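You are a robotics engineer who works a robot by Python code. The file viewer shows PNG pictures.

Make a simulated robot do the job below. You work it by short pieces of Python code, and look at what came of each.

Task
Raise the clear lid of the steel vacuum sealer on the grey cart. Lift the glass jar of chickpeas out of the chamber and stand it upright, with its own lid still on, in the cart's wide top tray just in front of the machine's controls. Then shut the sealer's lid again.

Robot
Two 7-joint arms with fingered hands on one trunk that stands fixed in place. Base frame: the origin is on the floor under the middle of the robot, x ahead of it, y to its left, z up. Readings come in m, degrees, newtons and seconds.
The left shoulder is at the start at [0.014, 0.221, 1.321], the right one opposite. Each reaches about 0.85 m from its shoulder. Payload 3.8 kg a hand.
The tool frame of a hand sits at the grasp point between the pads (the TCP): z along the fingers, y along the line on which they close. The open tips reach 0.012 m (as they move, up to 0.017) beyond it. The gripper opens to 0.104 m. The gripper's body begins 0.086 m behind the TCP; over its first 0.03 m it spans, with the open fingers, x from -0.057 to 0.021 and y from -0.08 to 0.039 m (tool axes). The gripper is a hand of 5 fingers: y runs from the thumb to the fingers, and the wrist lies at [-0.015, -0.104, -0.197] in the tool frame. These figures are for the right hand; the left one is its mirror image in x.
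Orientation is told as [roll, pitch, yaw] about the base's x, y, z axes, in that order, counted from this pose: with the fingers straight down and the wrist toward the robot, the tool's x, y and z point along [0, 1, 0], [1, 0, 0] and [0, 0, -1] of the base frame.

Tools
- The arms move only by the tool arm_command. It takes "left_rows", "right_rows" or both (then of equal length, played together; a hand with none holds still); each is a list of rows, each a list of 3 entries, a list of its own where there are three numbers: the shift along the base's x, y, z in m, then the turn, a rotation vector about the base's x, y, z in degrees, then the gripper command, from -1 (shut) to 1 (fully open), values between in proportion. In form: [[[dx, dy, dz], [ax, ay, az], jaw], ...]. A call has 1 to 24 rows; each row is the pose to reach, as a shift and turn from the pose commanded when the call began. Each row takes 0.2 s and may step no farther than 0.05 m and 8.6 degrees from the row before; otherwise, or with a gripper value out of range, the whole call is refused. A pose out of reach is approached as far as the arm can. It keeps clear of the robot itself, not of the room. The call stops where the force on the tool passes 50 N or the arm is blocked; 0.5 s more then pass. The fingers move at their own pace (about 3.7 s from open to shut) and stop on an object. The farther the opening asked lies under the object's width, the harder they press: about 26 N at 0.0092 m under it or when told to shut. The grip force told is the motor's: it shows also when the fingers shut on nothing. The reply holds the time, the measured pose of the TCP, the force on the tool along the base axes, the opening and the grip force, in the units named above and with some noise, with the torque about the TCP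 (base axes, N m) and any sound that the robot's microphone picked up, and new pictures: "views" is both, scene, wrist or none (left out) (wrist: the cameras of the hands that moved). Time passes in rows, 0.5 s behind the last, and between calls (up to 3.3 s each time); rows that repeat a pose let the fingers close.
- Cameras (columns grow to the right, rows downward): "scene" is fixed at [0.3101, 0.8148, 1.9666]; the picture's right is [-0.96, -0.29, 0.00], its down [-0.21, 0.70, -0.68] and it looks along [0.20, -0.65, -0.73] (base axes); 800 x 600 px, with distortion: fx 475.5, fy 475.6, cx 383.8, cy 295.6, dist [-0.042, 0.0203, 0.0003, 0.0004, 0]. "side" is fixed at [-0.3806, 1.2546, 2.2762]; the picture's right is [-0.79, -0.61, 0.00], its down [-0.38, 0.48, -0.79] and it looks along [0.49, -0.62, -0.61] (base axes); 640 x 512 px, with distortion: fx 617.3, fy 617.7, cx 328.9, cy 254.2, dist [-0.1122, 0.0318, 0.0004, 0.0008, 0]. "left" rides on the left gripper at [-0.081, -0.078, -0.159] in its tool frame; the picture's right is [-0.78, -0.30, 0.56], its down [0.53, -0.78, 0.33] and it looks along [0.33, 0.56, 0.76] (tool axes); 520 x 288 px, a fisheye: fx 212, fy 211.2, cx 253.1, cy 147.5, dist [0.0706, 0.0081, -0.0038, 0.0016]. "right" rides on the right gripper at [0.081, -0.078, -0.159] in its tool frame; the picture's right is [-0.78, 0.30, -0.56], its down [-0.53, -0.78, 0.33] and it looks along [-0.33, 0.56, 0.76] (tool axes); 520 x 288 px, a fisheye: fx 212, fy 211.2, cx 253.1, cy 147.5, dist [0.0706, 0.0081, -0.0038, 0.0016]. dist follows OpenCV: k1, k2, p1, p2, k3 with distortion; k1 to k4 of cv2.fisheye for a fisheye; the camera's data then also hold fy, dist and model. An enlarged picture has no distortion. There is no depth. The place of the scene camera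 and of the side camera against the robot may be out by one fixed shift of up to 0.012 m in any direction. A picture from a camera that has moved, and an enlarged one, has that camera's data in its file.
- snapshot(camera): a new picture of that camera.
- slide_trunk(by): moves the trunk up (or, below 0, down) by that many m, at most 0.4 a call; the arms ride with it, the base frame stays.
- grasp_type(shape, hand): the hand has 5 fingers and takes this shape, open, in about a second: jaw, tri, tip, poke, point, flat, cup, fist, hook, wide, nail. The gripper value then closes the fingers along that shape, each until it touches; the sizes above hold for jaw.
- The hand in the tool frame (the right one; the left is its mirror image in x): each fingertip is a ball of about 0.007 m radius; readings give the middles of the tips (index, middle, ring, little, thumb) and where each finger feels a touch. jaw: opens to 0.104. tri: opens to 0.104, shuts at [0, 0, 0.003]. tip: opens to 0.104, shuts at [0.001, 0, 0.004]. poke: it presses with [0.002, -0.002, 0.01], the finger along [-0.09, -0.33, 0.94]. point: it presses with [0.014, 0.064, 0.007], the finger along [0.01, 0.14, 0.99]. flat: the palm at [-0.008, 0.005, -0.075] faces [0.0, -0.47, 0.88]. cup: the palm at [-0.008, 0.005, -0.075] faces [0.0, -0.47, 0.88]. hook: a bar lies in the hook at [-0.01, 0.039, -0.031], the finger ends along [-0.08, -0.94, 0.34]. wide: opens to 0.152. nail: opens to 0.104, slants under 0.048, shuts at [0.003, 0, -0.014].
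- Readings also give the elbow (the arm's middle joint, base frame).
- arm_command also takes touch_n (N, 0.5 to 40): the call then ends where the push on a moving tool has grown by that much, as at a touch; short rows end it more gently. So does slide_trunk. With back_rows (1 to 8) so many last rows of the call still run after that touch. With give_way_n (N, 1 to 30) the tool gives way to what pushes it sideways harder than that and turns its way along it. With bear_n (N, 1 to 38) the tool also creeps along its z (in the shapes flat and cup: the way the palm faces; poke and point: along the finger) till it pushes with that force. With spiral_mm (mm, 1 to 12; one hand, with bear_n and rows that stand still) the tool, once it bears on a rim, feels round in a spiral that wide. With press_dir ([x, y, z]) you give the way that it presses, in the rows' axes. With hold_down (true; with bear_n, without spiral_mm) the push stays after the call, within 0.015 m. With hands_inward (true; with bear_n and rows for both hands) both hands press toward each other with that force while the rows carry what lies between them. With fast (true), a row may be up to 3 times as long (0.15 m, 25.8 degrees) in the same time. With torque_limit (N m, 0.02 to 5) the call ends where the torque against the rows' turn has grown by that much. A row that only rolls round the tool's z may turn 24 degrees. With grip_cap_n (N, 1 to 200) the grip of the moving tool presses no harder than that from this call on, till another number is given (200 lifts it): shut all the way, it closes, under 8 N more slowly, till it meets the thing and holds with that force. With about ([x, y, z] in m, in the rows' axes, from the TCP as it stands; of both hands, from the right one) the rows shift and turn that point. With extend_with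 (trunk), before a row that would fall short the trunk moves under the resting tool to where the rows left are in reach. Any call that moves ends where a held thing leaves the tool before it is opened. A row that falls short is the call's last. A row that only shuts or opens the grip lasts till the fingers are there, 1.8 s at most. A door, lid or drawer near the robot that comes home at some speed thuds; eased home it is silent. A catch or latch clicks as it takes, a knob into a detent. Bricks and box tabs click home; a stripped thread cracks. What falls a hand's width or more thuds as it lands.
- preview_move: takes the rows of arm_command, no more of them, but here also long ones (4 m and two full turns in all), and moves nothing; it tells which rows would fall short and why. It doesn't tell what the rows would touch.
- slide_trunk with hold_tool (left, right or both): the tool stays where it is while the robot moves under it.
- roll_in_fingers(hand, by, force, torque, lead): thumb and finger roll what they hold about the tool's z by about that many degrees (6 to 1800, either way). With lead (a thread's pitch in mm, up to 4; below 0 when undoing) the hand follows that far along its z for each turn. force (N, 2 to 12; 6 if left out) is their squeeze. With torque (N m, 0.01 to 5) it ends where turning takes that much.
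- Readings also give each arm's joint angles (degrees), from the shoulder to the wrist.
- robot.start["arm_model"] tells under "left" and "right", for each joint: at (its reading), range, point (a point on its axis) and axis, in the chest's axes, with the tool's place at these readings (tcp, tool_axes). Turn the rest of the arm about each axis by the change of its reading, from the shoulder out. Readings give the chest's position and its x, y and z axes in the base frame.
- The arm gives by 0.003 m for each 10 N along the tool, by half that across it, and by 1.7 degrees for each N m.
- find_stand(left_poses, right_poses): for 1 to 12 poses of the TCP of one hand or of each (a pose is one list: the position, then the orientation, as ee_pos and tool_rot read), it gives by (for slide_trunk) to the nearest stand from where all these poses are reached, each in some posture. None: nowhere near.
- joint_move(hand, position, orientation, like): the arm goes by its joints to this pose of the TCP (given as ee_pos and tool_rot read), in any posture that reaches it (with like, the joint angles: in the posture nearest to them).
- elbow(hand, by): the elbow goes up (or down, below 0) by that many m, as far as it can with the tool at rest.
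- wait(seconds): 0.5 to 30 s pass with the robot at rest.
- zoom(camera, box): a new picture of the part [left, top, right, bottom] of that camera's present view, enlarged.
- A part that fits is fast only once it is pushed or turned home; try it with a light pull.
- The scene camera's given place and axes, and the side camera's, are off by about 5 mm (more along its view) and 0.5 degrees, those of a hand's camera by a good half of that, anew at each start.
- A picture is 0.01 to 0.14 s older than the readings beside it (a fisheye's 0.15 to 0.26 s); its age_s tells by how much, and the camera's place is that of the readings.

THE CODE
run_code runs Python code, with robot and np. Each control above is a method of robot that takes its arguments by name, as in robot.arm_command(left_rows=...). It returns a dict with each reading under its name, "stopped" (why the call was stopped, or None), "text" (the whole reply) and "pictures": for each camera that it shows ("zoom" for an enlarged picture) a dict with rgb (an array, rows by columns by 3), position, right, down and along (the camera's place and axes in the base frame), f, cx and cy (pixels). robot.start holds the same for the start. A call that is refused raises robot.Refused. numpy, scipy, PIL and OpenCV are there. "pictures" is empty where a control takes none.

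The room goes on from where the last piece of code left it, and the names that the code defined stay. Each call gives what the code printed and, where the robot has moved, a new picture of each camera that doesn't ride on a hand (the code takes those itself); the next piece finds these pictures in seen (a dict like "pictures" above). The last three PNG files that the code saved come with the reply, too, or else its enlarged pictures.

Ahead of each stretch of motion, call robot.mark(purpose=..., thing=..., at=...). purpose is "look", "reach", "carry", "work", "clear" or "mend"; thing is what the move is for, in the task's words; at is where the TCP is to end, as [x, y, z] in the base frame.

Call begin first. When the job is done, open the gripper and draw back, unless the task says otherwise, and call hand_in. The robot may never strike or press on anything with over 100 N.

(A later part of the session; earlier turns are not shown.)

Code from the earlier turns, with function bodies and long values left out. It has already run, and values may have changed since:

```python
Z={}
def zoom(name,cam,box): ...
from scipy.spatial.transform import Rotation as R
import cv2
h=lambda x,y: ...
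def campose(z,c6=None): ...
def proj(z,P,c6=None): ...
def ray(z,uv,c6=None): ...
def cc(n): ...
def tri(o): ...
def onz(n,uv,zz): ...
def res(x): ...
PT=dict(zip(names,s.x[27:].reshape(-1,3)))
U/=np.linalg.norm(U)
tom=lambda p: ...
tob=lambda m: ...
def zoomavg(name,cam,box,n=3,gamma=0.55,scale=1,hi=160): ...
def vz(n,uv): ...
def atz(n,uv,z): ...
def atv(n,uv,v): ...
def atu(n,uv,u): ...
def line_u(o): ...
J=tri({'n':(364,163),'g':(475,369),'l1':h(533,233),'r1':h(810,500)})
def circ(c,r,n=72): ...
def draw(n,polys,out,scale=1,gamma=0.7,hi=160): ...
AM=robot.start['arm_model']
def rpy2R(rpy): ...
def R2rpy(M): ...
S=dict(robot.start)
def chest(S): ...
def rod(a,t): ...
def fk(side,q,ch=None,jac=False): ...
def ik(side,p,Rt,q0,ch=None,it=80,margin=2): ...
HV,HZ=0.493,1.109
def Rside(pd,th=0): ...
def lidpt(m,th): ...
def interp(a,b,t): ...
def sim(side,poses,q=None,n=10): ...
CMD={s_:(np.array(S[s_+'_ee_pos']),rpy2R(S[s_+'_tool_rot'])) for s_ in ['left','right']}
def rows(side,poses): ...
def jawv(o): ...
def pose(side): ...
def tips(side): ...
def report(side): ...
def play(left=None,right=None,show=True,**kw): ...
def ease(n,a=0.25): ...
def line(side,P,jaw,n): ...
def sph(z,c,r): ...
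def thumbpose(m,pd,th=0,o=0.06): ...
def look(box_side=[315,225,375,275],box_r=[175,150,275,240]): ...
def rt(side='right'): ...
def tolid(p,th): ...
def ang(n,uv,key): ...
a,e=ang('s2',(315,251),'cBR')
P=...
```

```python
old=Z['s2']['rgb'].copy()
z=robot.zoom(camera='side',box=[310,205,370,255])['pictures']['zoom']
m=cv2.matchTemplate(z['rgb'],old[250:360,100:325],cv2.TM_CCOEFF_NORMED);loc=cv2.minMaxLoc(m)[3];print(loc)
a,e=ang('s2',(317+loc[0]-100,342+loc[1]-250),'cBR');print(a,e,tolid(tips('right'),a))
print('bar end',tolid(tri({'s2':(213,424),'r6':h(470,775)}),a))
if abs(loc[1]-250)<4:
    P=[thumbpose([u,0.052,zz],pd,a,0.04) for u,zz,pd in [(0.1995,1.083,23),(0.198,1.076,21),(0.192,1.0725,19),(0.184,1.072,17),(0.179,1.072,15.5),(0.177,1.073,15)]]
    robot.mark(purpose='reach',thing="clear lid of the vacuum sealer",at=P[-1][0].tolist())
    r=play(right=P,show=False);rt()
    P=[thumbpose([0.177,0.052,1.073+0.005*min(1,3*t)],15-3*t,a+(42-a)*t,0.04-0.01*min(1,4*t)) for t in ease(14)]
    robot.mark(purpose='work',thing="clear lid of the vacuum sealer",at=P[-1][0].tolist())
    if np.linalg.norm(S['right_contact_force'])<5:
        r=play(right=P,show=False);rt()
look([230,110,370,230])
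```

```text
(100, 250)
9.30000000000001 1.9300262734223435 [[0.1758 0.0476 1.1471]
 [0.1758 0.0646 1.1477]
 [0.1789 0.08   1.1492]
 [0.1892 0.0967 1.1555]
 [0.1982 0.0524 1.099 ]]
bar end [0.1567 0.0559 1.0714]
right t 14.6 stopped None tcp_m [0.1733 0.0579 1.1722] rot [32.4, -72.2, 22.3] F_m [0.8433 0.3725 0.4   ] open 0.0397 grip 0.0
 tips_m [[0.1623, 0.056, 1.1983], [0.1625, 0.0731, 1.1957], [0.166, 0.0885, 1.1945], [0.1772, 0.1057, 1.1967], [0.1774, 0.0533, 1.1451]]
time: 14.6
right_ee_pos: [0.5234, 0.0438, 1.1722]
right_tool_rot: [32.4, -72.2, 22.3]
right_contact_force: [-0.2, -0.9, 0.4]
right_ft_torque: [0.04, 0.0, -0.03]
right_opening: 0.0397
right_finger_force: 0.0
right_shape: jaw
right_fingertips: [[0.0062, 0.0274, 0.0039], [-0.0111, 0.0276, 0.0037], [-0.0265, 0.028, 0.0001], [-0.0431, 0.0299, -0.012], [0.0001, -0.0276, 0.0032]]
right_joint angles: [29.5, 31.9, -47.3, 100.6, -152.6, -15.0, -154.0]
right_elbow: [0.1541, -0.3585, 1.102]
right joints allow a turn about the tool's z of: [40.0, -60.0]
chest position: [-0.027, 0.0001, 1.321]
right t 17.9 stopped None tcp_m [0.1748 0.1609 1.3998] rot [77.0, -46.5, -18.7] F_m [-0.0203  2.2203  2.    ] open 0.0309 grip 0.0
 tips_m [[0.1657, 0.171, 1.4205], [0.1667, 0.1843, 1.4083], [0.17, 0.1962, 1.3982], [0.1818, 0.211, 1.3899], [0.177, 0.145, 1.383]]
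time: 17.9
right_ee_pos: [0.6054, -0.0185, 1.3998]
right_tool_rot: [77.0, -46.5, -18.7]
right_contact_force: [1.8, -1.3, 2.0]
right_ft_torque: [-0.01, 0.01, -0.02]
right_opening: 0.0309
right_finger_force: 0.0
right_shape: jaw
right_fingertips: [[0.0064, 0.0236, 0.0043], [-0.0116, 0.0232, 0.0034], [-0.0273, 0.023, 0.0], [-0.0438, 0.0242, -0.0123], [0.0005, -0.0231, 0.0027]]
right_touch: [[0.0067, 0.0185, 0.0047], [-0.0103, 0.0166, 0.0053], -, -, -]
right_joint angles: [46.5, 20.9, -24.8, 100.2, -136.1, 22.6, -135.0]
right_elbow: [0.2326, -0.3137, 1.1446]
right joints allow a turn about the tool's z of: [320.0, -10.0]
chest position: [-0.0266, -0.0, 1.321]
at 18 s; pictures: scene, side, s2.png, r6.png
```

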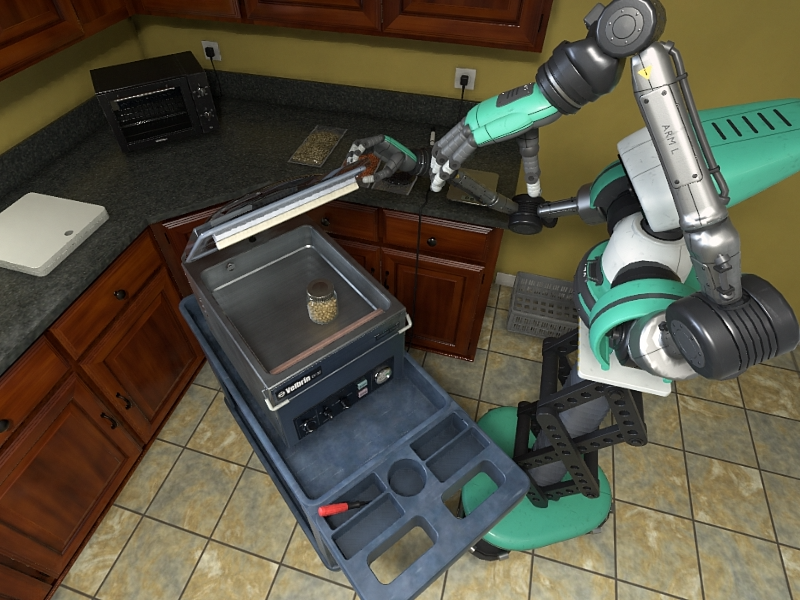

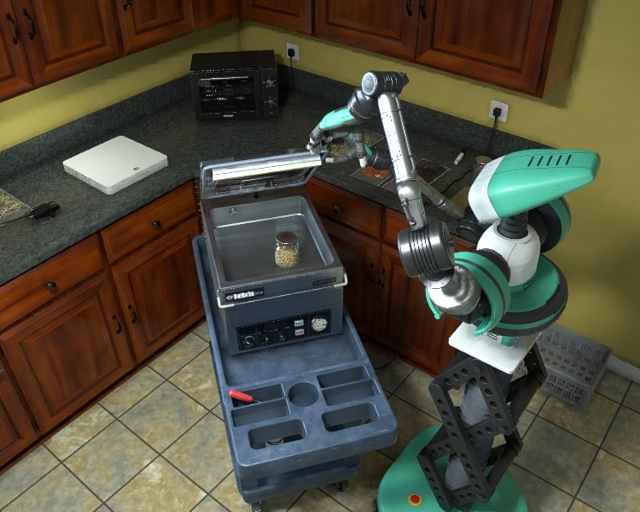

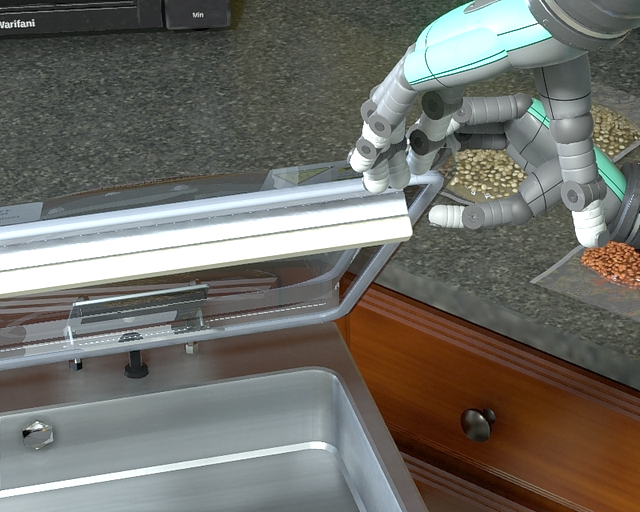

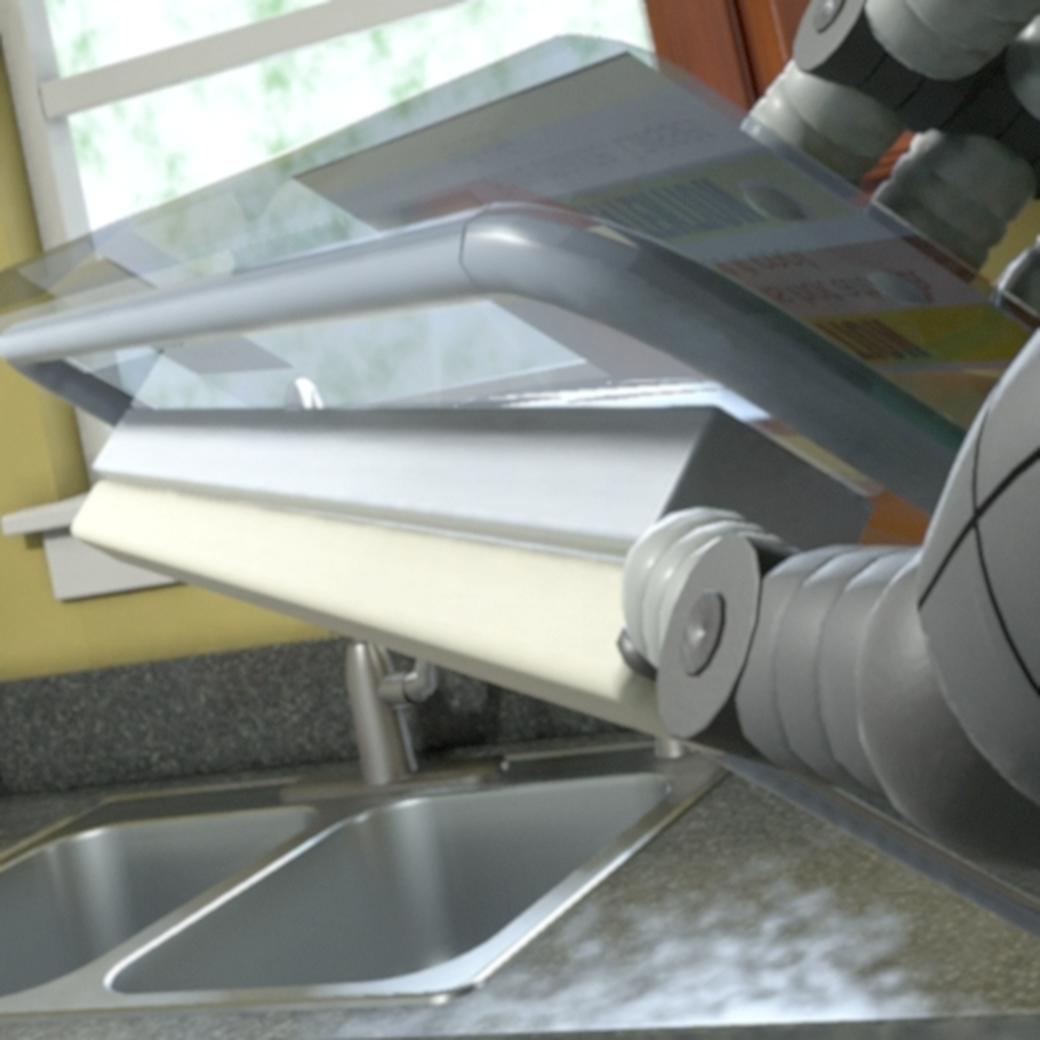

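```python
print(tolid(tips('right'),43.1))
def fingerpose(m,pd,th,o):
    Rt=Rside(pd,th);t=np.array([0.006,o/2+0.007,0.0037]);return (lidpt(m,th)-Rt@t,Rt,jawv(o))
m0=tolid(CMD['right'][0]+CMD['right'][1]@np.array([0.006,0.022,0.0037]),42);print(m0)
P=[fingerpose(m0,12+5*t,42+14*t,0.03+0.074*t) for t in ease(13)]
sim('right',[P[-1],fingerpose(m0,17,65,0.104),fingerpose(m0,17,75,0.104)])
robot.mark(purpose='work',thing="clear lid of the vacuum sealer",at=P[-1][0].tolist())
r=play(right=P,show=False);rt()
look([200,90,370,230],[150,100,330,240])
```

```text
[[0.1657 0.045  1.1165]
 [0.1667 0.063  1.1166]
 [0.17   0.0787 1.1174]
 [0.1818 0.0952 1.1214]
 [0.177  0.0517 1.0713]]
[0.1675 0.0457 1.1221]
[  59.   23.  -23.   89. -121.   34. -131.] 0.0 elbow [ 0.2601 -0.3252  1.2007] wrist [ 0.4866 -0.2199  1.4152]
[  70.   20.  -22.   73. -113.   38. -133.] 0.0 elbow [ 0.2828 -0.313   1.2493] wrist [ 0.5282 -0.2505  1.4597]
[  86.   15.  -19.   43. -104.   43. -143.] 0.0 elbow [ 0.2993 -0.2865  1.3275] wrist [ 0.5804 -0.289   1.4989]
right t 20.8 stopped None tcp_m [0.1888 0.213  1.452 ] rot [79.1, -32.4, -16.2] F_m [-1.046   1.5893  1.8   ] open 0.1032 grip 0.1
 tips_m [[0.1695, 0.2563, 1.487], [0.1673, 0.2646, 1.4736], [0.1715, 0.2767, 1.4603], [0.1901, 0.2867, 1.4501], [0.2039, 0.1647, 1.4191]]
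time: 20.8
right_ee_pos: [0.6391, -0.0606, 1.452]
right_tool_rot: [79.1, -32.4, -16.2]
right_contact_force: [1.9, -0.1, 1.8]
right_ft_torque: [-0.02, 0.0, 0.02]
right_opening: 0.1032
right_finger_force: 0.1
right_shape: jaw
right_fingertips: [[0.0047, 0.0587, 0.0023], [-0.011, 0.0587, 0.0045], [-0.0288, 0.0599, -0.0003], [-0.0428, 0.057, -0.0189], [-0.0002, -0.0603, 0.0025]]
right_touch: [[0.0074, 0.0449, -0.0114], -, -, -, -]
right_joint angles: [59.0, 22.7, -22.3, 89.4, -120.6, 34.2, -131.9]
right_elbow: [0.261, -0.3225, 1.1944]
right joints allow a turn about the tool's z of: [130.0, -10.0]
chest position: [-0.0259, -0.0003, 1.3206]
at 21 s; pictures: scene, side, s2.png, r6.png
```

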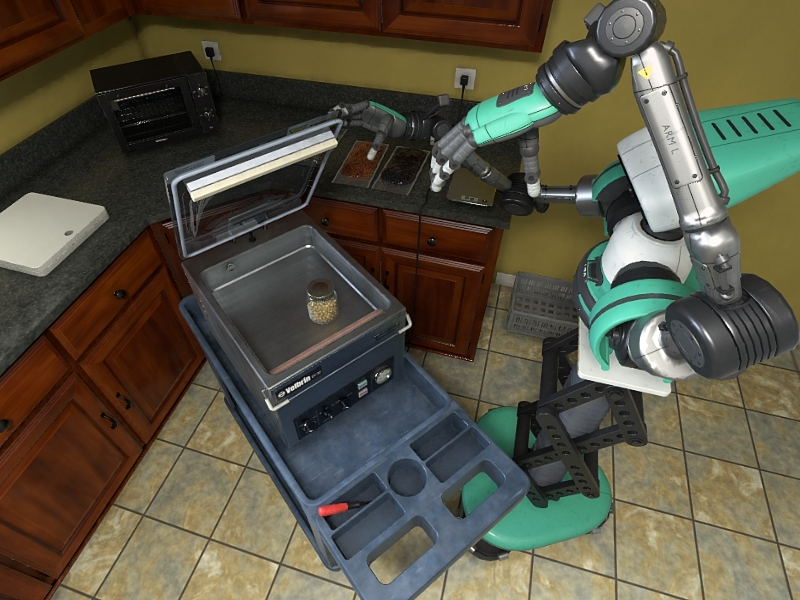

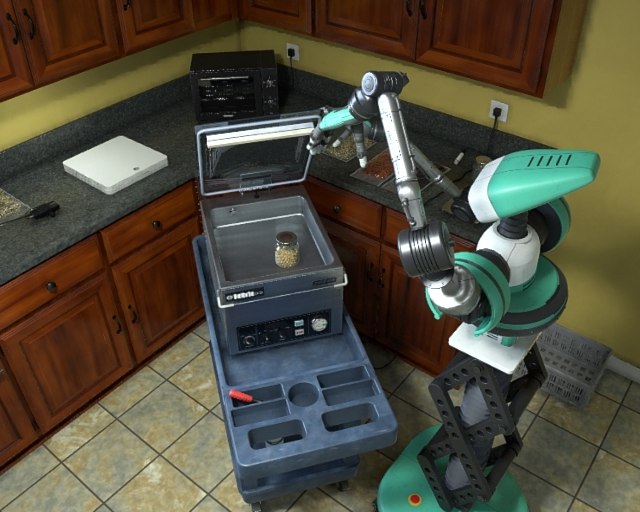

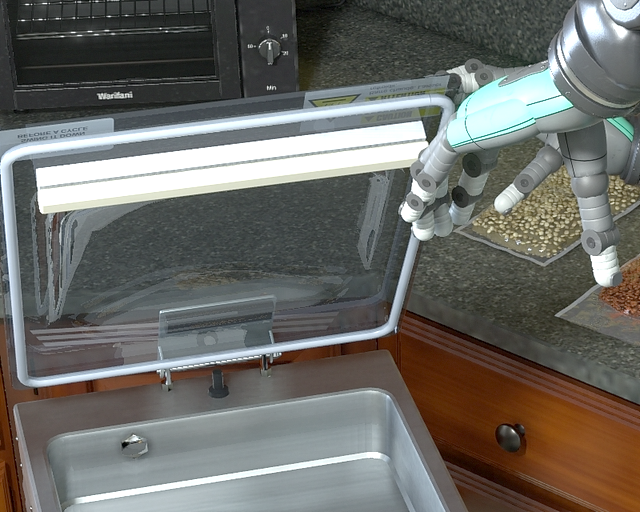

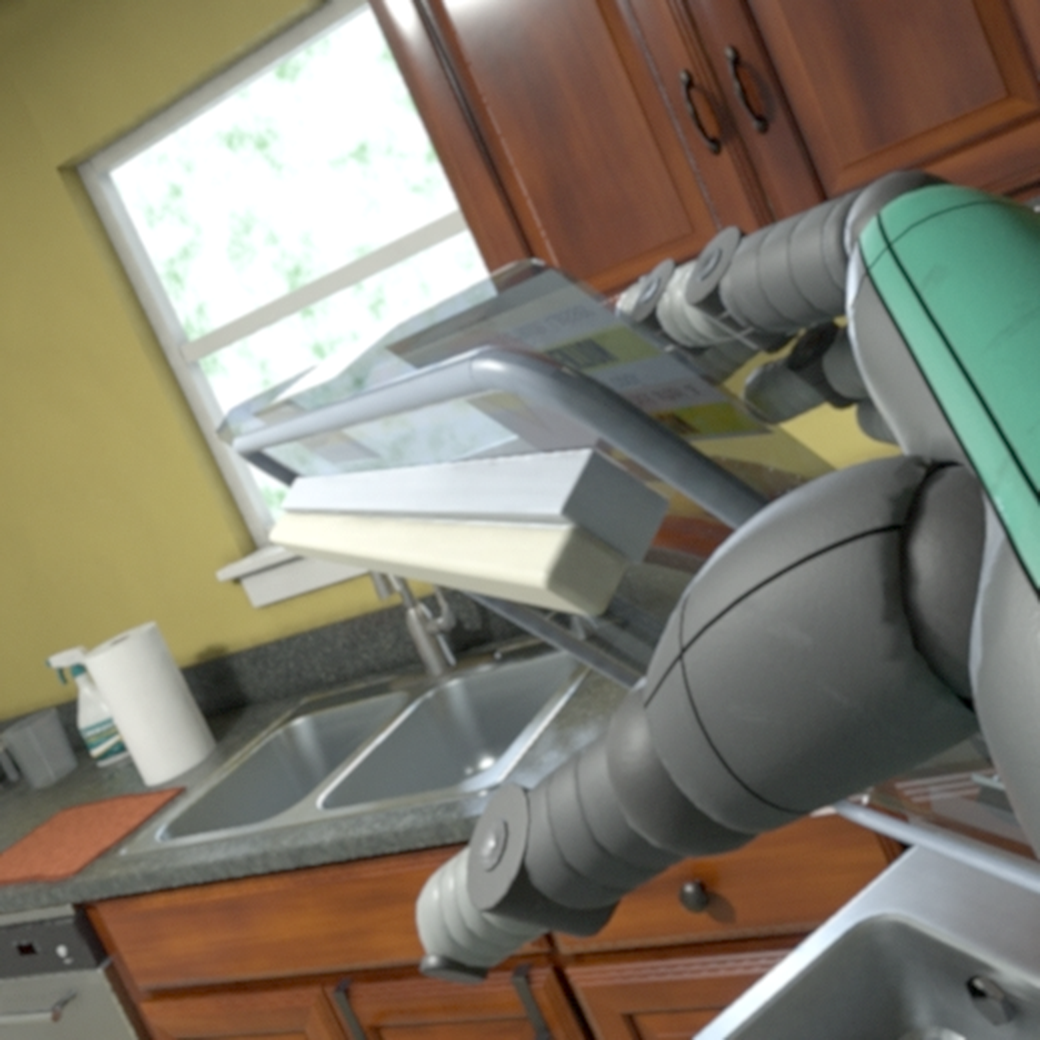

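```python
P=[fingerpose(m0,17,56+13*t,0.104) for t in ease(9)]
robot.mark(purpose='work',thing="clear lid of the vacuum sealer",at=P[-1][0].tolist())
r=play(right=P,show=False);rt()
look([180,90,370,230],[150,100,330,240])
```

```text
right t 22.9 stopped None tcp_m [0.1887 0.2962 1.507 ] rot [83.6, -20.2, -17.9] F_m [-0.1566  0.3814 -0.1   ] open 0.1025 grip 0.2
 tips_m [[0.1686, 0.3441, 1.5324], [0.167, 0.3512, 1.5165], [0.1711, 0.36, 1.5009], [0.1897, 0.3676, 1.4887], [0.205, 0.2424, 1.4868]]
time: 22.9
right_ee_pos: [0.7061, -0.1099, 1.507]
right_tool_rot: [83.6, -20.2, -17.9]
right_contact_force: [0.4, -0.1, -0.1]
right_ft_torque: [-0.01, -0.02, -0.03]
right_opening: 0.1025
right_finger_force: 0.2
right_shape: jaw
right_fingertips: [[0.0063, 0.0574, 0.0032], [-0.011, 0.0587, 0.0045], [-0.0288, 0.0599, -0.0003], [-0.0428, 0.057, -0.0189], [0.0006, -0.0597, 0.0016]]
right_joint angles: [76.1, 18.7, -20.9, 62.7, -108.3, 40.4, -136.9]
right_elbow: [0.2924, -0.3017, 1.2775]
right joints allow a turn about the tool's z of: [70.0, -10.0]
chest position: [-0.0261, -0.0002, 1.3206]
at 23 s; pictures: scene, side, s2.png, r6.png
```

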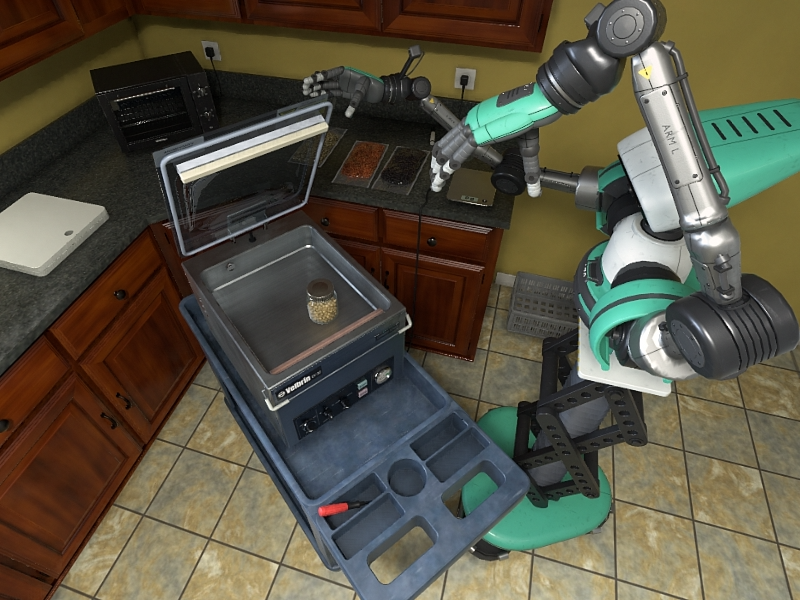

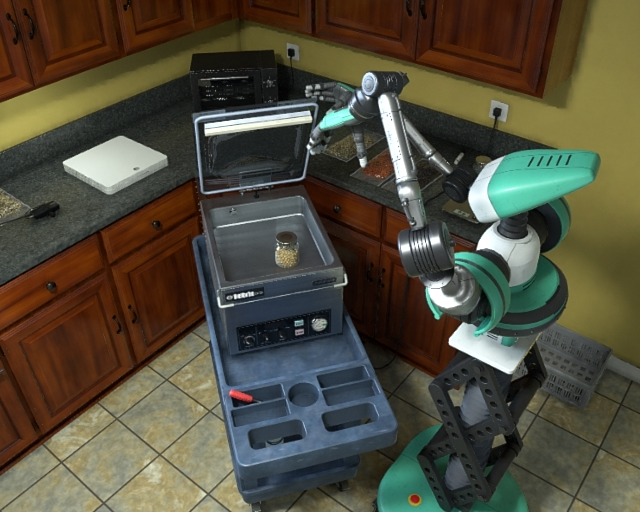

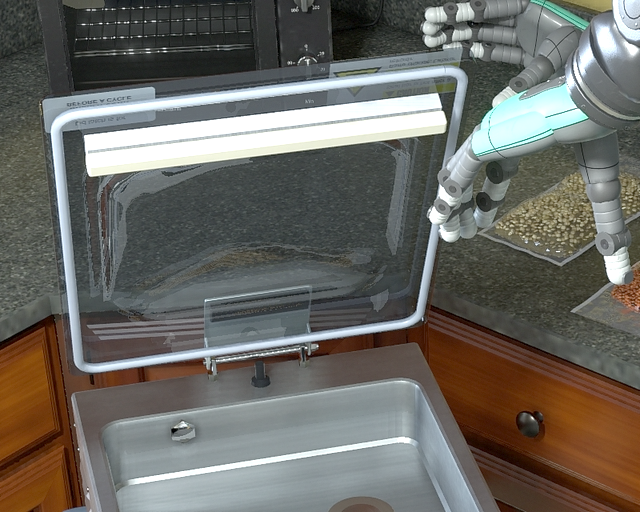

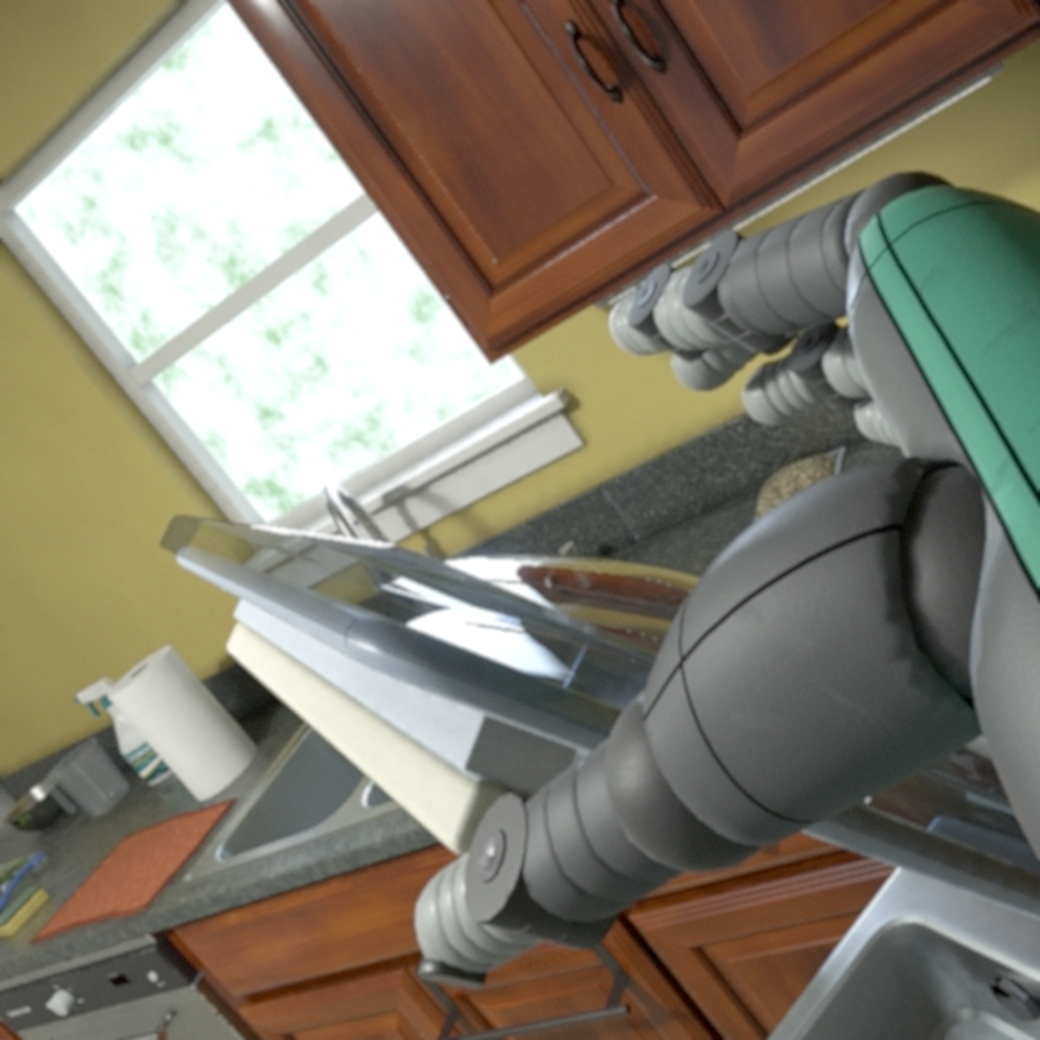

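```python
zoomavg('s3','side',[325,225,375,270],n=1)
pp=np.array([0.5032,0.0224,1.1267]);RR=rpy2R([-0.1,-45.1,53.7])
for nm,uv,v in [('tip',(155,211),0.048),('dip',(190,177),0.040),('pip',(255,115),0.039),('mcp',(398,25),0.043),('thumb',(332,318),0.0547),('thip',(415,293),0.046),('thmp',(495,195),0.054),('thbase',(570,70),0.05)]:
    print(nm,(tob(atv('s3',uv,v))-pp)@RR)
zoomavg('n','scene',[295,272,352,330],n=1);zoomavg('n2','side',[265,222,310,275],n=1);zoomavg('n3','left',[330,80,370,120],n=1)
polys=[circ(J,0.034),circ(J-[0,0,0.018],0.034),circ(J-[0,0,0.037],0.0395),circ(J-[0,0,0.092],0.0395)]
draw('n',polys,'t1.png',hi=220);draw('n2',polys,'t2.png',hi=220);draw('n3',polys,'t3.png',2,hi=220)
for yaw,pit in [(0,0),(10,0),(-10,0)]:
    Rg=rpy2R([0,pit,yaw]);Rp=rpy2R([0,pit,15])
    G=np.array([J[0],J[1],1.053])-Rg@[0.005,0,0]
    D=tob([0.0,-0.09,0.83])-Rp@[0.005,0,0]
    poses=[(G+[0,0,0.1],Rg,1),(G,Rg,1),(G+[0,0,0.11],Rg,1),(D+[0,0,0.33],Rp,1),(D,Rp,1)]
    sim('left',poses);print(robot.preview_move(left_rows=rows('left',poses))['text'])
```

```text
tip [0.0063 0.0375 0.0031]
dip [ 0.0143  0.0434 -0.013 ]
pip [ 0.0153  0.0436 -0.0377]
mcp [ 0.0113  0.0283 -0.0794]
thumb [-0.0003 -0.0369  0.0023]
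thip [ 0.0084 -0.0439 -0.02  ]
thmp [ 0.0003 -0.0454 -0.0535]
thbase [ 0.0043 -0.0291 -0.0954]
[-64. 145.  60.  87.  77. -44.  62.] 0.1044 elbow [0.2497 0.3674 1.4151] wrist [0.5005 0.1639 1.3516]
[-64. 145.  49.  92.  69. -34.  73.] 0.1311 elbow [0.2499 0.3701 1.4102] wrist [0.4857 0.1798 1.2815]
[-64. 145.  61.  86.  78. -45.  61.] 0.1272 elbow [0.2496 0.3671 1.4157] wrist [0.5015 0.1628 1.3593]
[-52. 119.  53. 113.  69. -65.  71.] 0.0806 elbow [0.1547 0.4642 1.4043] wrist [0.4035 0.2538 1.3572]
[-64. 145.  12. 106.  23. -29. 135.] 0.0912 elbow [0.2457 0.3831 1.3978] wrist [0.3718 0.292  1.1077]
left hand would fall short: row 1, 2, 3, 4, 5 (row 1: joint 1, 2 at its end (1 is at the shoulder); short by 0.162 m and 0.0 degrees; another posture of the arm reaches the last pose; with extend_with the robot looks for a place from which the rows are in reach)
left fingertips at the last pose, as now bent (base frame): [[0.566, 0.275, 0.827], [0.563, 0.292, 0.826], [0.559, 0.309, 0.83], [0.552, 0.322, 0.849], [0.451, 0.251, 0.828]]
[-64. 145.  60.  88.  73. -49.  73.] 0.1132 elbow [0.2496 0.3672 1.4155] wrist [0.4952 0.157  1.3532]
[-64. 145.  50.  93.  66. -40.  83.] 0.1391 elbow [0.2499 0.3699 1.4105] wrist [0.4817 0.1733 1.284 ]
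[-64. 145.  62.  88.  74. -50.  72.] 0.1354 elbow [0.2496 0.367  1.4161] wrist [0.496  0.1559 1.3607]
[-53. 119.  55. 113.  69. -65.  71.] 0.0889 elbow [0.1549 0.4651 1.401 ] wrist [0.4035 0.2538 1.3572]
[-64. 145.  12. 106.  23. -29. 135.] 0.0912 elbow [0.2457 0.3831 1.3978] wrist [0.3718 0.292  1.1077]
left hand would fall short: row 1, 2, 3, 4, 5 (row 1: joint 1, 2 at its end (1 is at the shoulder); short by 0.179 m and 3.0 degrees; another posture of the arm reaches the last pose; with extend_with the robot looks for a place from which the rows are in reach)
left fingertips at the last pose, as now bent (base frame): [[0.566, 0.275, 0.827], [0.563, 0.292, 0.826], [0.559, 0.309, 0.83], [0.552, 0.322, 0.849], [0.451, 0.251, 0.828]]
[-64. 145.  59.  85.  83. -39.  49.] 0.0979 elbow [0.2497 0.3675 1.4148] wrist [0.5066 0.1719 1.3506]
[-64. 145.  48.  90.  74. -29.  61.] 0.1251 elbow [0.2499 0.3703 1.4098] wrist [0.4904 0.187  1.2796]
[-64. 145.  60.  85.  84. -40.  48.] 0.1212 elbow [0.2497 0.3673 1.4153] wrist [0.5076 0.1709 1.3583]
[-51. 120.  52. 113.  70. -64.  72.] 0.0742 elbow [0.1544 0.463  1.4081] wrist [0.4035 0.2538 1.3572]
[-64. 145.  12. 106.  23. -29. 135.] 0.0912 elbow [0.2457 0.3831 1.3978] wrist [0.3718 0.292  1.1077]
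left hand would fall short: row 1, 2, 3, 4, 5 (row 1: joint 1, 2 at its end (1 is at the shoulder); short by 0.146 m and 3.0 degrees; another posture of the arm reaches the last pose; with extend_with the robot looks for a place from which the rows are in reach)
left fingertips at the last pose, as now bent (base frame): [[0.566, 0.275, 0.827], [0.563, 0.292, 0.826], [0.559, 0.309, 0.83], [0.552, 0.322, 0.849], [0.451, 0.251, 0.828]]
at 23 s; pictures: scene, side, t1.png, t2.png, t3.png
```

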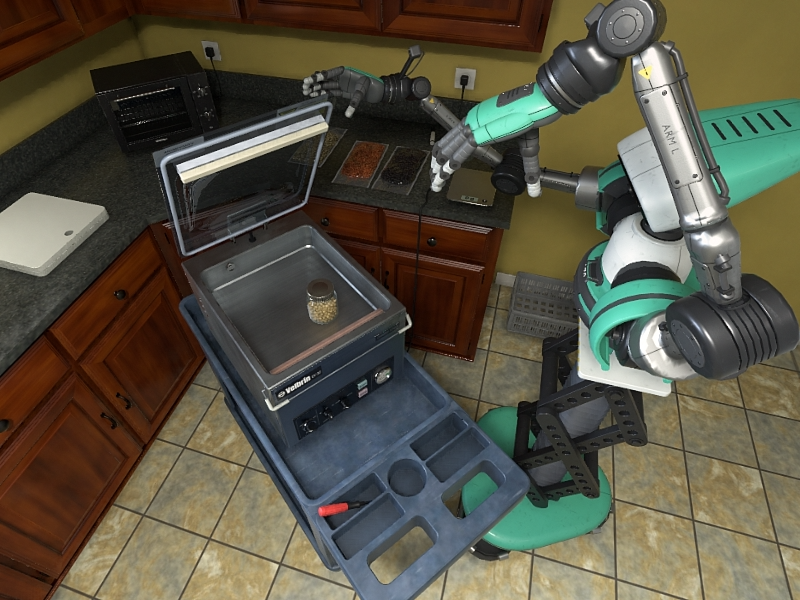

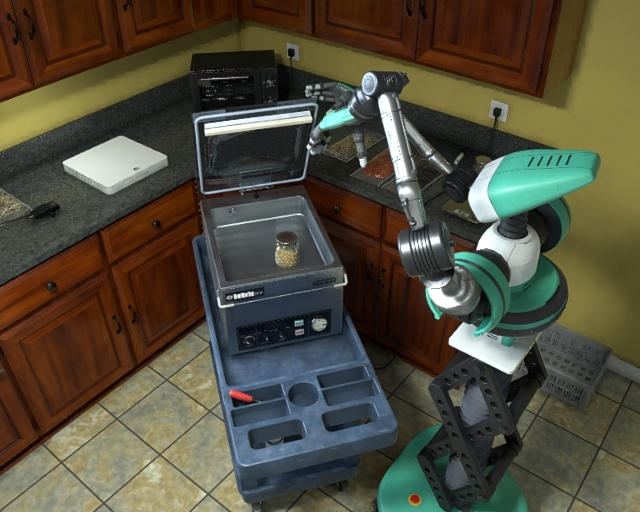

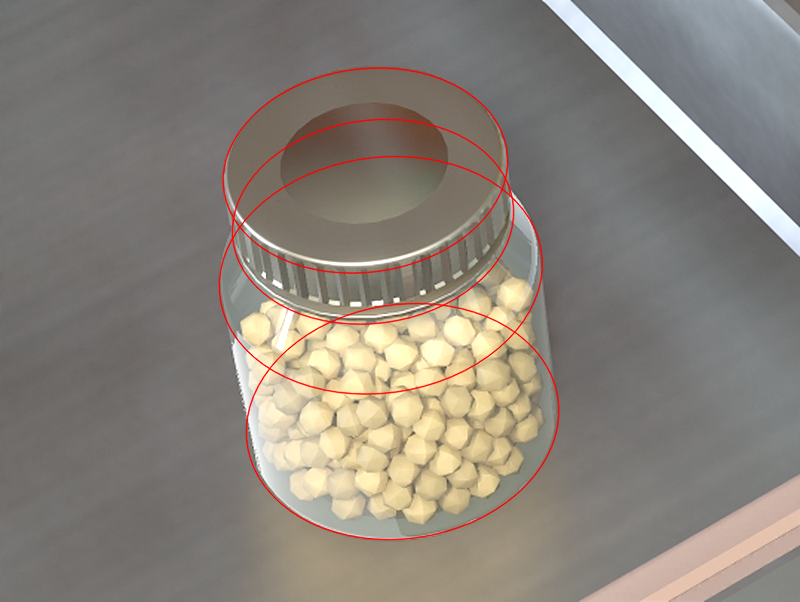

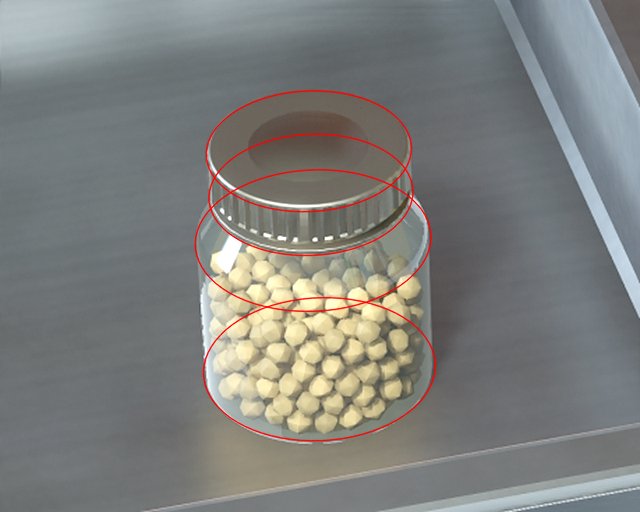

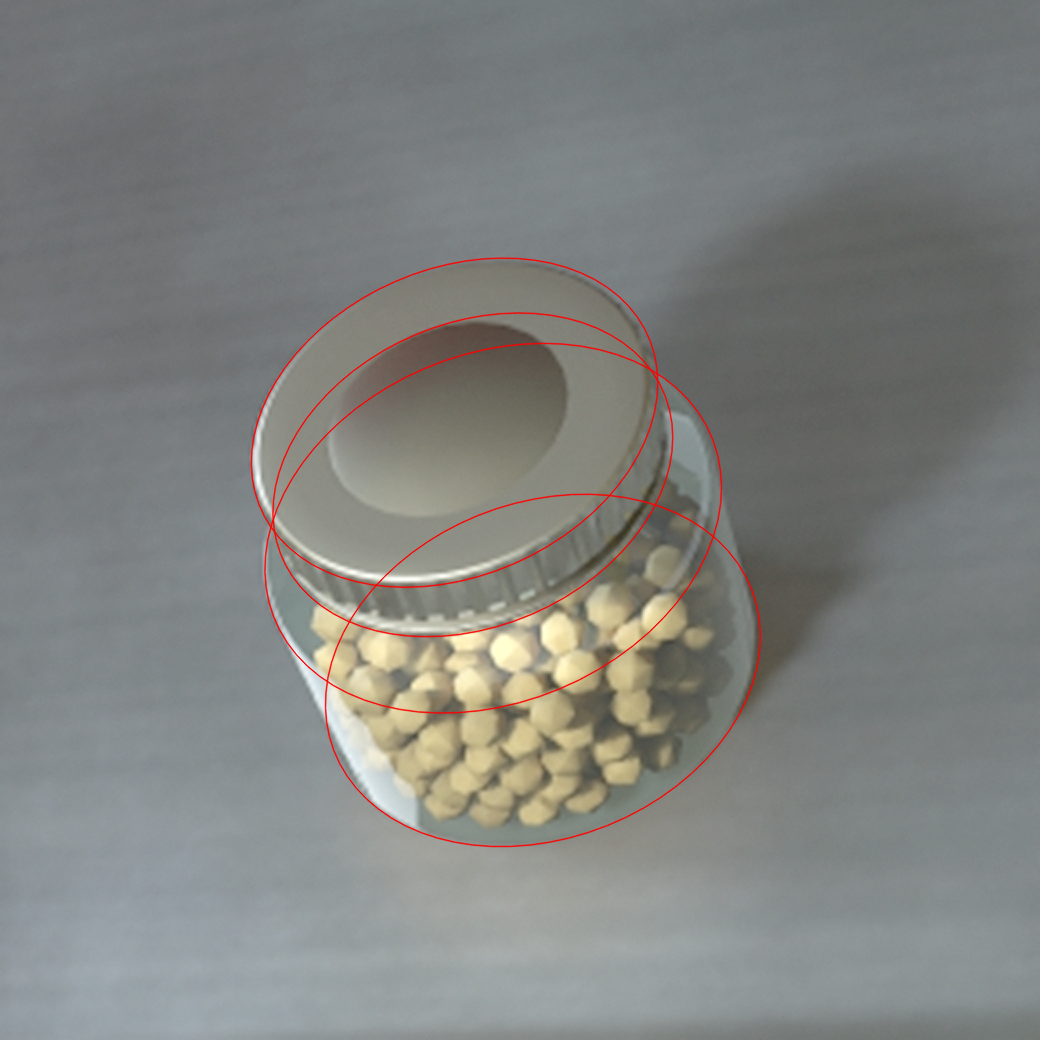

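```python
rng=np.random.default_rng(0)
Rg=rpy2R([0,0,0]);G=np.array([J[0],J[1],1.055])-Rg@[0.005,0,0]
PG=G+np.array([-0.045,0.02,0.135])
q0=np.array(S['left_joint angles']);rg=AM['left']['range']
sols=[]
for i in range(150):
    q,e,pts=ik('left',PG,Rg,rng.uniform(rg[:,0],rg[:,1]),margin=8)
    if e<1e-3: sols.append((q,pts))
def sweep(q1):
    Ps=[fk('left',q0+(q1-q0)*t) for t in np.linspace(0,1,25)]
    X=np.array([p[0] for p in Ps]);d=(X[-1]-X[0]);d/=np.linalg.norm(d)
    dev=np.linalg.norm((X-X[0])-np.outer((X-X[0])@d,d),axis=1).max()
    L=np.linalg.norm(np.diff(X,axis=0),axis=1).sum()
    rot=sum(np.degrees(R.from_matrix(Ps[i+1][1]@Ps[i][1].T).magnitude()) for i in range(24))
    return dev,L,rot,X
out=[]
for q,pts in sols:
    dev,L,rot,X=sweep(q);out.append((L+rot/300,dev,L,rot,q,pts[3]))
out.sort(key=lambda x:x[0])
for o in out[:30]: print(np.round(o[1:4],2),np.round(o[4]),o[5])
```

```text
[  0.38   1.09 132.99] [ 108.   22. -107.   67.   81.  -61.   51.] [0.2854 0.3018 1.3965]
[  0.38   1.08 135.89] [ 112.   20. -113.   67.   86.  -58.   51.] [0.2826 0.2971 1.4101]
[  0.38   1.09 132.56] [ 108.   22. -107.   67.   81.  -61.   50.] [0.2858 0.3024 1.3943]
[  0.37   1.08 137.12] [ 113.   20. -116.   67.   88.  -56.   51.] [0.2814 0.2947 1.4153]
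[  0.37   1.08 137.24] [ 113.   20. -116.   67.   88.  -56.   51.] [0.2813 0.2945 1.4159]
[  0.39   1.11 128.7 ] [103.  23. -98.  67.  74. -65.  49.] [0.2893 0.3066 1.3738]
[  0.37   1.07 139.  ] [ 115.   19. -119.   67.   91.  -55.   51.] [0.2796 0.2909 1.4231]
[  0.4    1.12 125.89] [ 98.  23. -91.  67.  69. -69.  48.] [0.2916 0.3078 1.3572]
[  0.4    1.12 125.76] [ 98.  23. -91.  67.  69. -69.  48.] [0.2917 0.3078 1.3565]
[  0.4    1.12 124.96] [ 97.  23. -88.  67.  67. -70.  48.] [0.2923 0.3078 1.3514]
[  0.41   1.14 121.84] [ 92.  23. -80.  67.  61. -74.  46.] [0.2945 0.3056 1.3304]
[  0.36   1.07 143.59] [ 119.   16. -127.   67.   98.  -51.   51.] [0.2751 0.2804 1.4398]
[  0.36   1.07 144.92] [ 120.   16. -129.   67.  100.  -49.   50.] [0.2739 0.2772 1.444 ]
[  0.42   1.17 116.24] [ 81.  19. -62.  67.  47. -81.  40.] [0.2967 0.2918 1.2881]
[  0.43   1.19 113.4 ] [ 76.  15. -51.  67.  38. -85.  36.] [0.2963 0.2767 1.2642]
[  0.43   1.2  113.09] [ 75.  15. -50.  67.  37. -85.  35.] [0.2962 0.2745 1.2614]
[  0.35   1.07 151.09] [ 124.   12. -138.   67.  109.  -45.   49.] [0.2681 0.2612 1.461 ]
[  0.44   1.2  112.61] [ 74.  14. -48.  67.  35. -86.  34.] [0.2959 0.2711 1.2573]
[  0.44   1.22 110.95] [ 71.  11. -40.  67.  28. -88.  31.] [0.2945 0.2567 1.2428]
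[  0.45   1.23 110.43] [ 70.  10. -38.  67.  26. -89.  30.] [0.2939 0.2514 1.2384]
[  0.46   1.25 108.93] [ 67.   5. -30.  67.  18. -91.  25.] [0.2913 0.2326 1.2257]
[  0.46   1.26 108.27] [ 66.   3. -26.  67.  14. -91.  23.] [0.2897 0.2226 1.2205]
[  0.47   1.27 107.73] [ 65.   1. -23.  67.  11. -92.  21.] [0.2881 0.213  1.2163]
[  0.48   1.31 106.65] [ 63.  -5. -14.  67.   1. -92.  15.] [0.283  0.1862 1.2088]
[  0.48   1.31 106.48] [ 62.  -7. -12.  67.  -1. -92.  14.] [0.2816 0.1793 1.2078]
[  0.5    1.35 106.29] [ 61. -14.  -2.  67. -12. -92.   7.] [0.275  0.1496 1.2072]
[  0.5    1.35 106.28] [ 61. -14.  -2.  67. -12. -92.   7.] [0.2747 0.1482 1.2073]
[  0.5    1.35 106.32] [ 61. -14.  -2.  67. -12. -92.   7.] [0.2747 0.1481 1.2073]
[  0.5    1.35 106.33] [ 61. -14.  -2.  67. -13. -92.   7.] [0.2745 0.1475 1.2074]
[  0.5    1.35 106.33] [ 61. -14.  -1.  67. -13. -92.   7.] [0.2745 0.1473 1.2074]
at 23 s; pictures: none, as the robot has not moved
```

```python
import time,itertools
CMD['left']=pose('left')
p0=CMD['left'][0]
c=[np.array(v) for v in itertools.product([0.33,0.42,0.52,0.6],[0.3,0.4,0.5],[1.15,1.28,1.42])]
c.sort(key=lambda v:np.linalg.norm(v-p0)+np.linalg.norm(v-PG))
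t0=time.time()
for v in c:
    t=robot.preview_move(left_rows=rows('left',[(v,Rg,1),(PG,Rg,1),(G,Rg,1)]))['text'].split('\n')[0]
    print(v,round(np.linalg.norm(v-p0)+np.linalg.norm(v-PG),2),t[:130])
    if time.time()-t0>60:break
```

```text
[0.42 0.3  1.42] 0.61 left hand would fall short: row 2, 3 (row 2: joint 1, 2 at its end (1 is at the shoulder); short by 0.071 m and 0.0 degrees; anoth
[0.52 0.3  1.42] 0.62 left hand would fall short: row 2, 3 (row 2: joint 1, 2 at its end (1 is at the shoulder); short by 0.081 m and 0.0 degrees; anoth
[0.33 0.3  1.42] 0.64 left hand would fall short: row 2, 3 (row 2: joint 1, 2 at its end (1 is at the shoulder); short by 0.067 m and 0.0 degrees; anoth
[0.52 0.3  1.28] 0.65 left hand would fall short: row 2, 3 (row 2: joint 1, 2 at its end (1 is at the shoulder); short by 0.063 m and 0.0 degrees; anoth
[0.6  0.3  1.42] 0.65 left hand would fall short: row 2, 3 (row 2: joint 1, 2 at its end (1 is at the shoulder); short by 0.111 m and 0.0 degrees; anoth
[0.6  0.3  1.28] 0.67 left hand would fall short: row 2, 3 (row 2: joint 1, 2 at its end (1 is at the shoulder); short by 0.078 m and 0.0 degrees; anoth
[0.42 0.3  1.28] 0.68 left hand would fall short: row 2, 3 (row 2: joint 1, 2 at its end (1 is at the shoulder); short by 0.059 m and 0.0 degrees; anoth
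[0.42 0.4  1.42] 0.7 left hand would fall short: row 2, 3 (row 2: joint 1, 2 at its end (1 is at the shoulder); short by 0.067 m and 0.0 degrees; anoth
[0.52 0.4  1.42] 0.71 left hand would fall short: row 2, 3 (row 2: joint 1, 2 at its end (1 is at the shoulder); short by 0.078 m and 0.0 degrees; anoth
[0.33 0.3  1.28] 0.73 left hand would fall short: row 2, 3 (row 2: joint 1, 2 at its end (1 is at the shoulder); short by 0.059 m and 0.0 degrees; anoth
[0.33 0.4  1.42] 0.73 left hand would fall short: row 2, 3 (row 2: joint 1, 2 at its end (1 is at the shoulder); short by 0.064 m and 0.0 degrees; anoth
[0.6  0.4  1.42] 0.75 left hand would fall short: row 2, 3 (row 2: joint 1, 2 at its end (1 is at the shoulder); short by 0.098 m and 0.0 degrees; anoth
[0.52 0.4  1.28] 0.76 left hand would fall short: row 2, 3 (row 2: joint 1, 2 at its end (1 is at the shoulder); short by 0.067 m and 0.0 degrees; anoth
[0.52 0.3  1.15] 0.76 left hand would fall short: row 2, 3 (row 2: joint 1, 2 at its end (1 is at the shoulder); short by 0.063 m and 0.0 degrees; anoth
[0.6  0.3  1.15] 0.76 left hand would fall short: row 2, 3 (row 2: joint 1, 2 at its end (1 is at the shoulder); short by 0.077 m and 0.0 degrees; anoth
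[0.42 0.4  1.28] 0.77 left hand would fall short: row 2, 3 (row 2: joint 1, 2 at its end (1 is at the shoulder); short by 0.061 m and 0.0 degrees; anoth
[0.6  0.4  1.28] 0.78 left hand would fall short: row 2, 3 (row 2: joint 1, 2 at its end (1 is at the shoulder); short by 0.081 m and 0.0 degrees; anoth
[0.42 0.3  1.15] 0.79 left hand would fall short: row 2, 3 (row 2: joint 1, 2 at its end (1 is at the shoulder); short by 0.059 m and 0.0 degrees; anoth
[0.33 0.4  1.28] 0.81 every row is in reach
[0.42 0.5  1.42] 0.84 left hand would fall short: row 2, 3 (row 2: joint 1, 2 at its end (1 is at the shoulder); short by 0.07 m and 0.0 degrees; anothe
[0.52 0.5  1.42] 0.84 left hand would fall short: row 2, 3 (row 2: joint 1, 2 at its end (1 is at the shoulder); short by 0.079 m and 0.0 degrees; anoth
[0.33 0.3  1.15] 0.85 left hand would fall short: row 1 (row 1: joint 4 at its end (1 is at the shoulder); short by 0.07 m and 0.0 degrees; another post
[0.52 0.4  1.15] 0.86 left hand would fall short: row 2, 3 (row 2: joint 1, 2 at its end (1 is at the shoulder); short by 0.068 m and 0.0 degrees; anoth
[0.33 0.5  1.42] 0.87 left hand would fall short: row 2, 3 (row 2: joint 1, 2 at its end (1 is at the shoulder); short by 0.065 m and 0.0 degrees; anoth
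[0.6  0.4  1.15] 0.87 left hand would fall short: row 2, 3 (row 2: joint 1, 2 at its end (1 is at the shoulder); short by 0.081 m and 0.0 degrees; anoth
[0.6  0.5  1.42] 0.88 left hand would fall short: row 1, 2, 3 (row 1: joint 2 at its end (1 is at the shoulder); short by 0.028 m and 0.0 degrees; anoth
[0.42 0.4  1.15] 0.88 every row is in reach
[0.52 0.5  1.28] 0.89 left hand would fall short: row 2, 3 (row 2: joint 1, 2 at its end (1 is at the shoulder); short by 0.072 m and 0.0 degrees; anoth
[0.42 0.5  1.28] 0.89 every row is in reach
[0.6  0.5  1.28] 0.91 left hand would fall short: row 2, 3 (row 2: joint 1, 2 at its end (1 is at the shoulder); short by 0.083 m and 0.0 degrees; anoth
[0.33 0.4  1.15] 0.93 every row is in reach
[0.33 0.5  1.28] 0.93 every row is in reach
[0.52 0.5  1.15] 0.99 left hand would fall short: row 2, 3 (row 2: joint 1, 2 at its end (1 is at the shoulder); short by 0.07 m and 0.0 degrees; anothe
[0.42 0.5  1.15] 1.0 every row is in reach
[0.6  0.5  1.15] 1.0 left hand would fall short: row 2, 3 (row 2: joint 1, 2 at its end (1 is at the shoulder); short by 0.083 m and 0.0 degrees; anoth
[0.33 0.5  1.15] 1.04 every row is in reach
at 23 s; pictures: scene, side
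```

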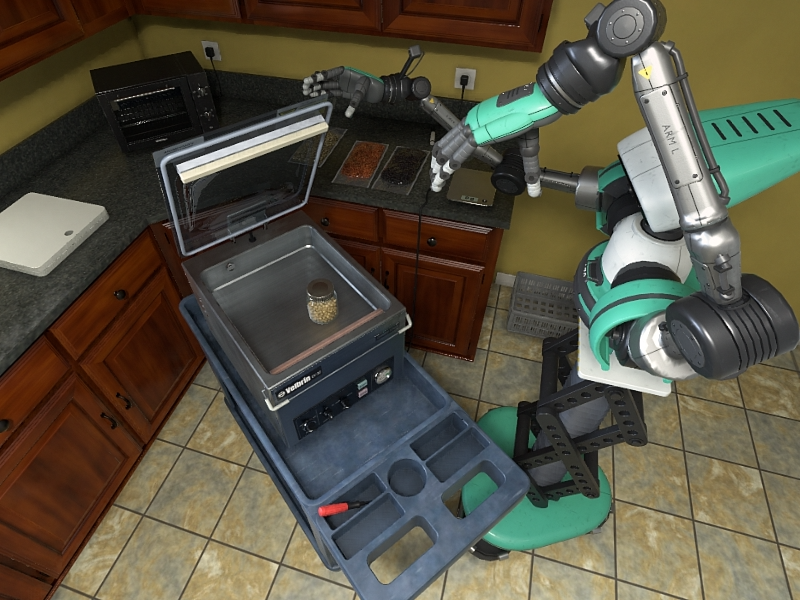

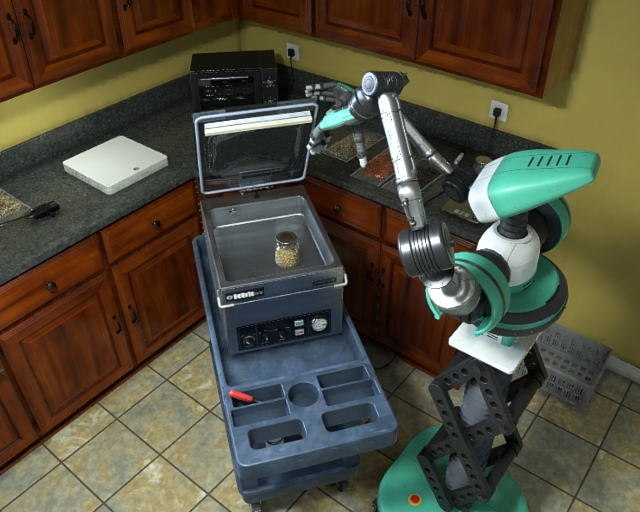

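```python
from scipy.interpolate import CubicSpline
def curve(pts,n,a=0.15):
    pts=np.array(pts);s=np.r_[0,np.cumsum(np.linalg.norm(np.diff(pts,axis=0),axis=1))]
    X=CubicSpline(s,pts,bc_type='natural')(np.linspace(0,s[-1],500));L=np.r_[0,np.cumsum(np.linalg.norm(np.diff(X,axis=0),axis=1))]
    return np.array([np.interp(ease(n,a)*L[-1],L,X[:,k]) for k in range(3)]).T
PG=G+np.array([-0.01,0.01,0.11])
ok=None
for v in [[0.35,0.40,1.27],[0.35,0.42,1.26],[0.34,0.44,1.25],[0.33,0.46,1.24]]:
    X=curve([p0,v,PG],24)
    t=robot.preview_move(left_rows=rows('left',[(x,Rg,1) for x in X]))['text'].split('\n')[0]
    print(v,np.linalg.norm(np.diff(X,axis=0),axis=1).max(),t[:150])
    if t.startswith('every') and ok is None: ok=X
print(ok is not None and tom(ok))
```

```text
[0.35, 0.4, 1.27] 0.04269799237948075 every row is in reach
[0.35, 0.42, 1.26] 0.04413674226525586 every row is in reach
[0.34, 0.44, 1.25] 0.045965031038458413 every row is in reach
[0.33, 0.46, 1.24] 0.04784302886632144 every row is in reach
[[ 0.098  -0.2423  1.6095]
 [ 0.0923 -0.2479  1.5936]
 [ 0.0827 -0.257   1.5671]
 [ 0.0697 -0.2692  1.5306]
 [ 0.0561 -0.2813  1.492 ]
 [ 0.0426 -0.2922  1.453 ]
 [ 0.0293 -0.3012  1.4134]
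 [ 0.0164 -0.3072  1.3732]
 [ 0.0043 -0.3085  1.3323]
 [-0.0062 -0.3018  1.2916]
 [-0.0133 -0.2827  1.2544]
 [-0.0154 -0.2514  1.2257]
 [-0.0136 -0.2137  1.2059]
 [-0.0095 -0.1734  1.1924]
 [-0.004  -0.1321  1.1832]
 [ 0.0025 -0.0904  1.1769]
 [ 0.0096 -0.0485  1.1725]
 [ 0.0171 -0.0066  1.1696]
 [ 0.0249  0.0354  1.1676]
 [ 0.0329  0.0773  1.1664]
 [ 0.0406  0.1171  1.1657]
 [ 0.0463  0.1462  1.1653]
 [ 0.0497  0.1637  1.1651]
 [ 0.0508  0.1695  1.165 ]]
at 23 s; pictures: scene, side
```

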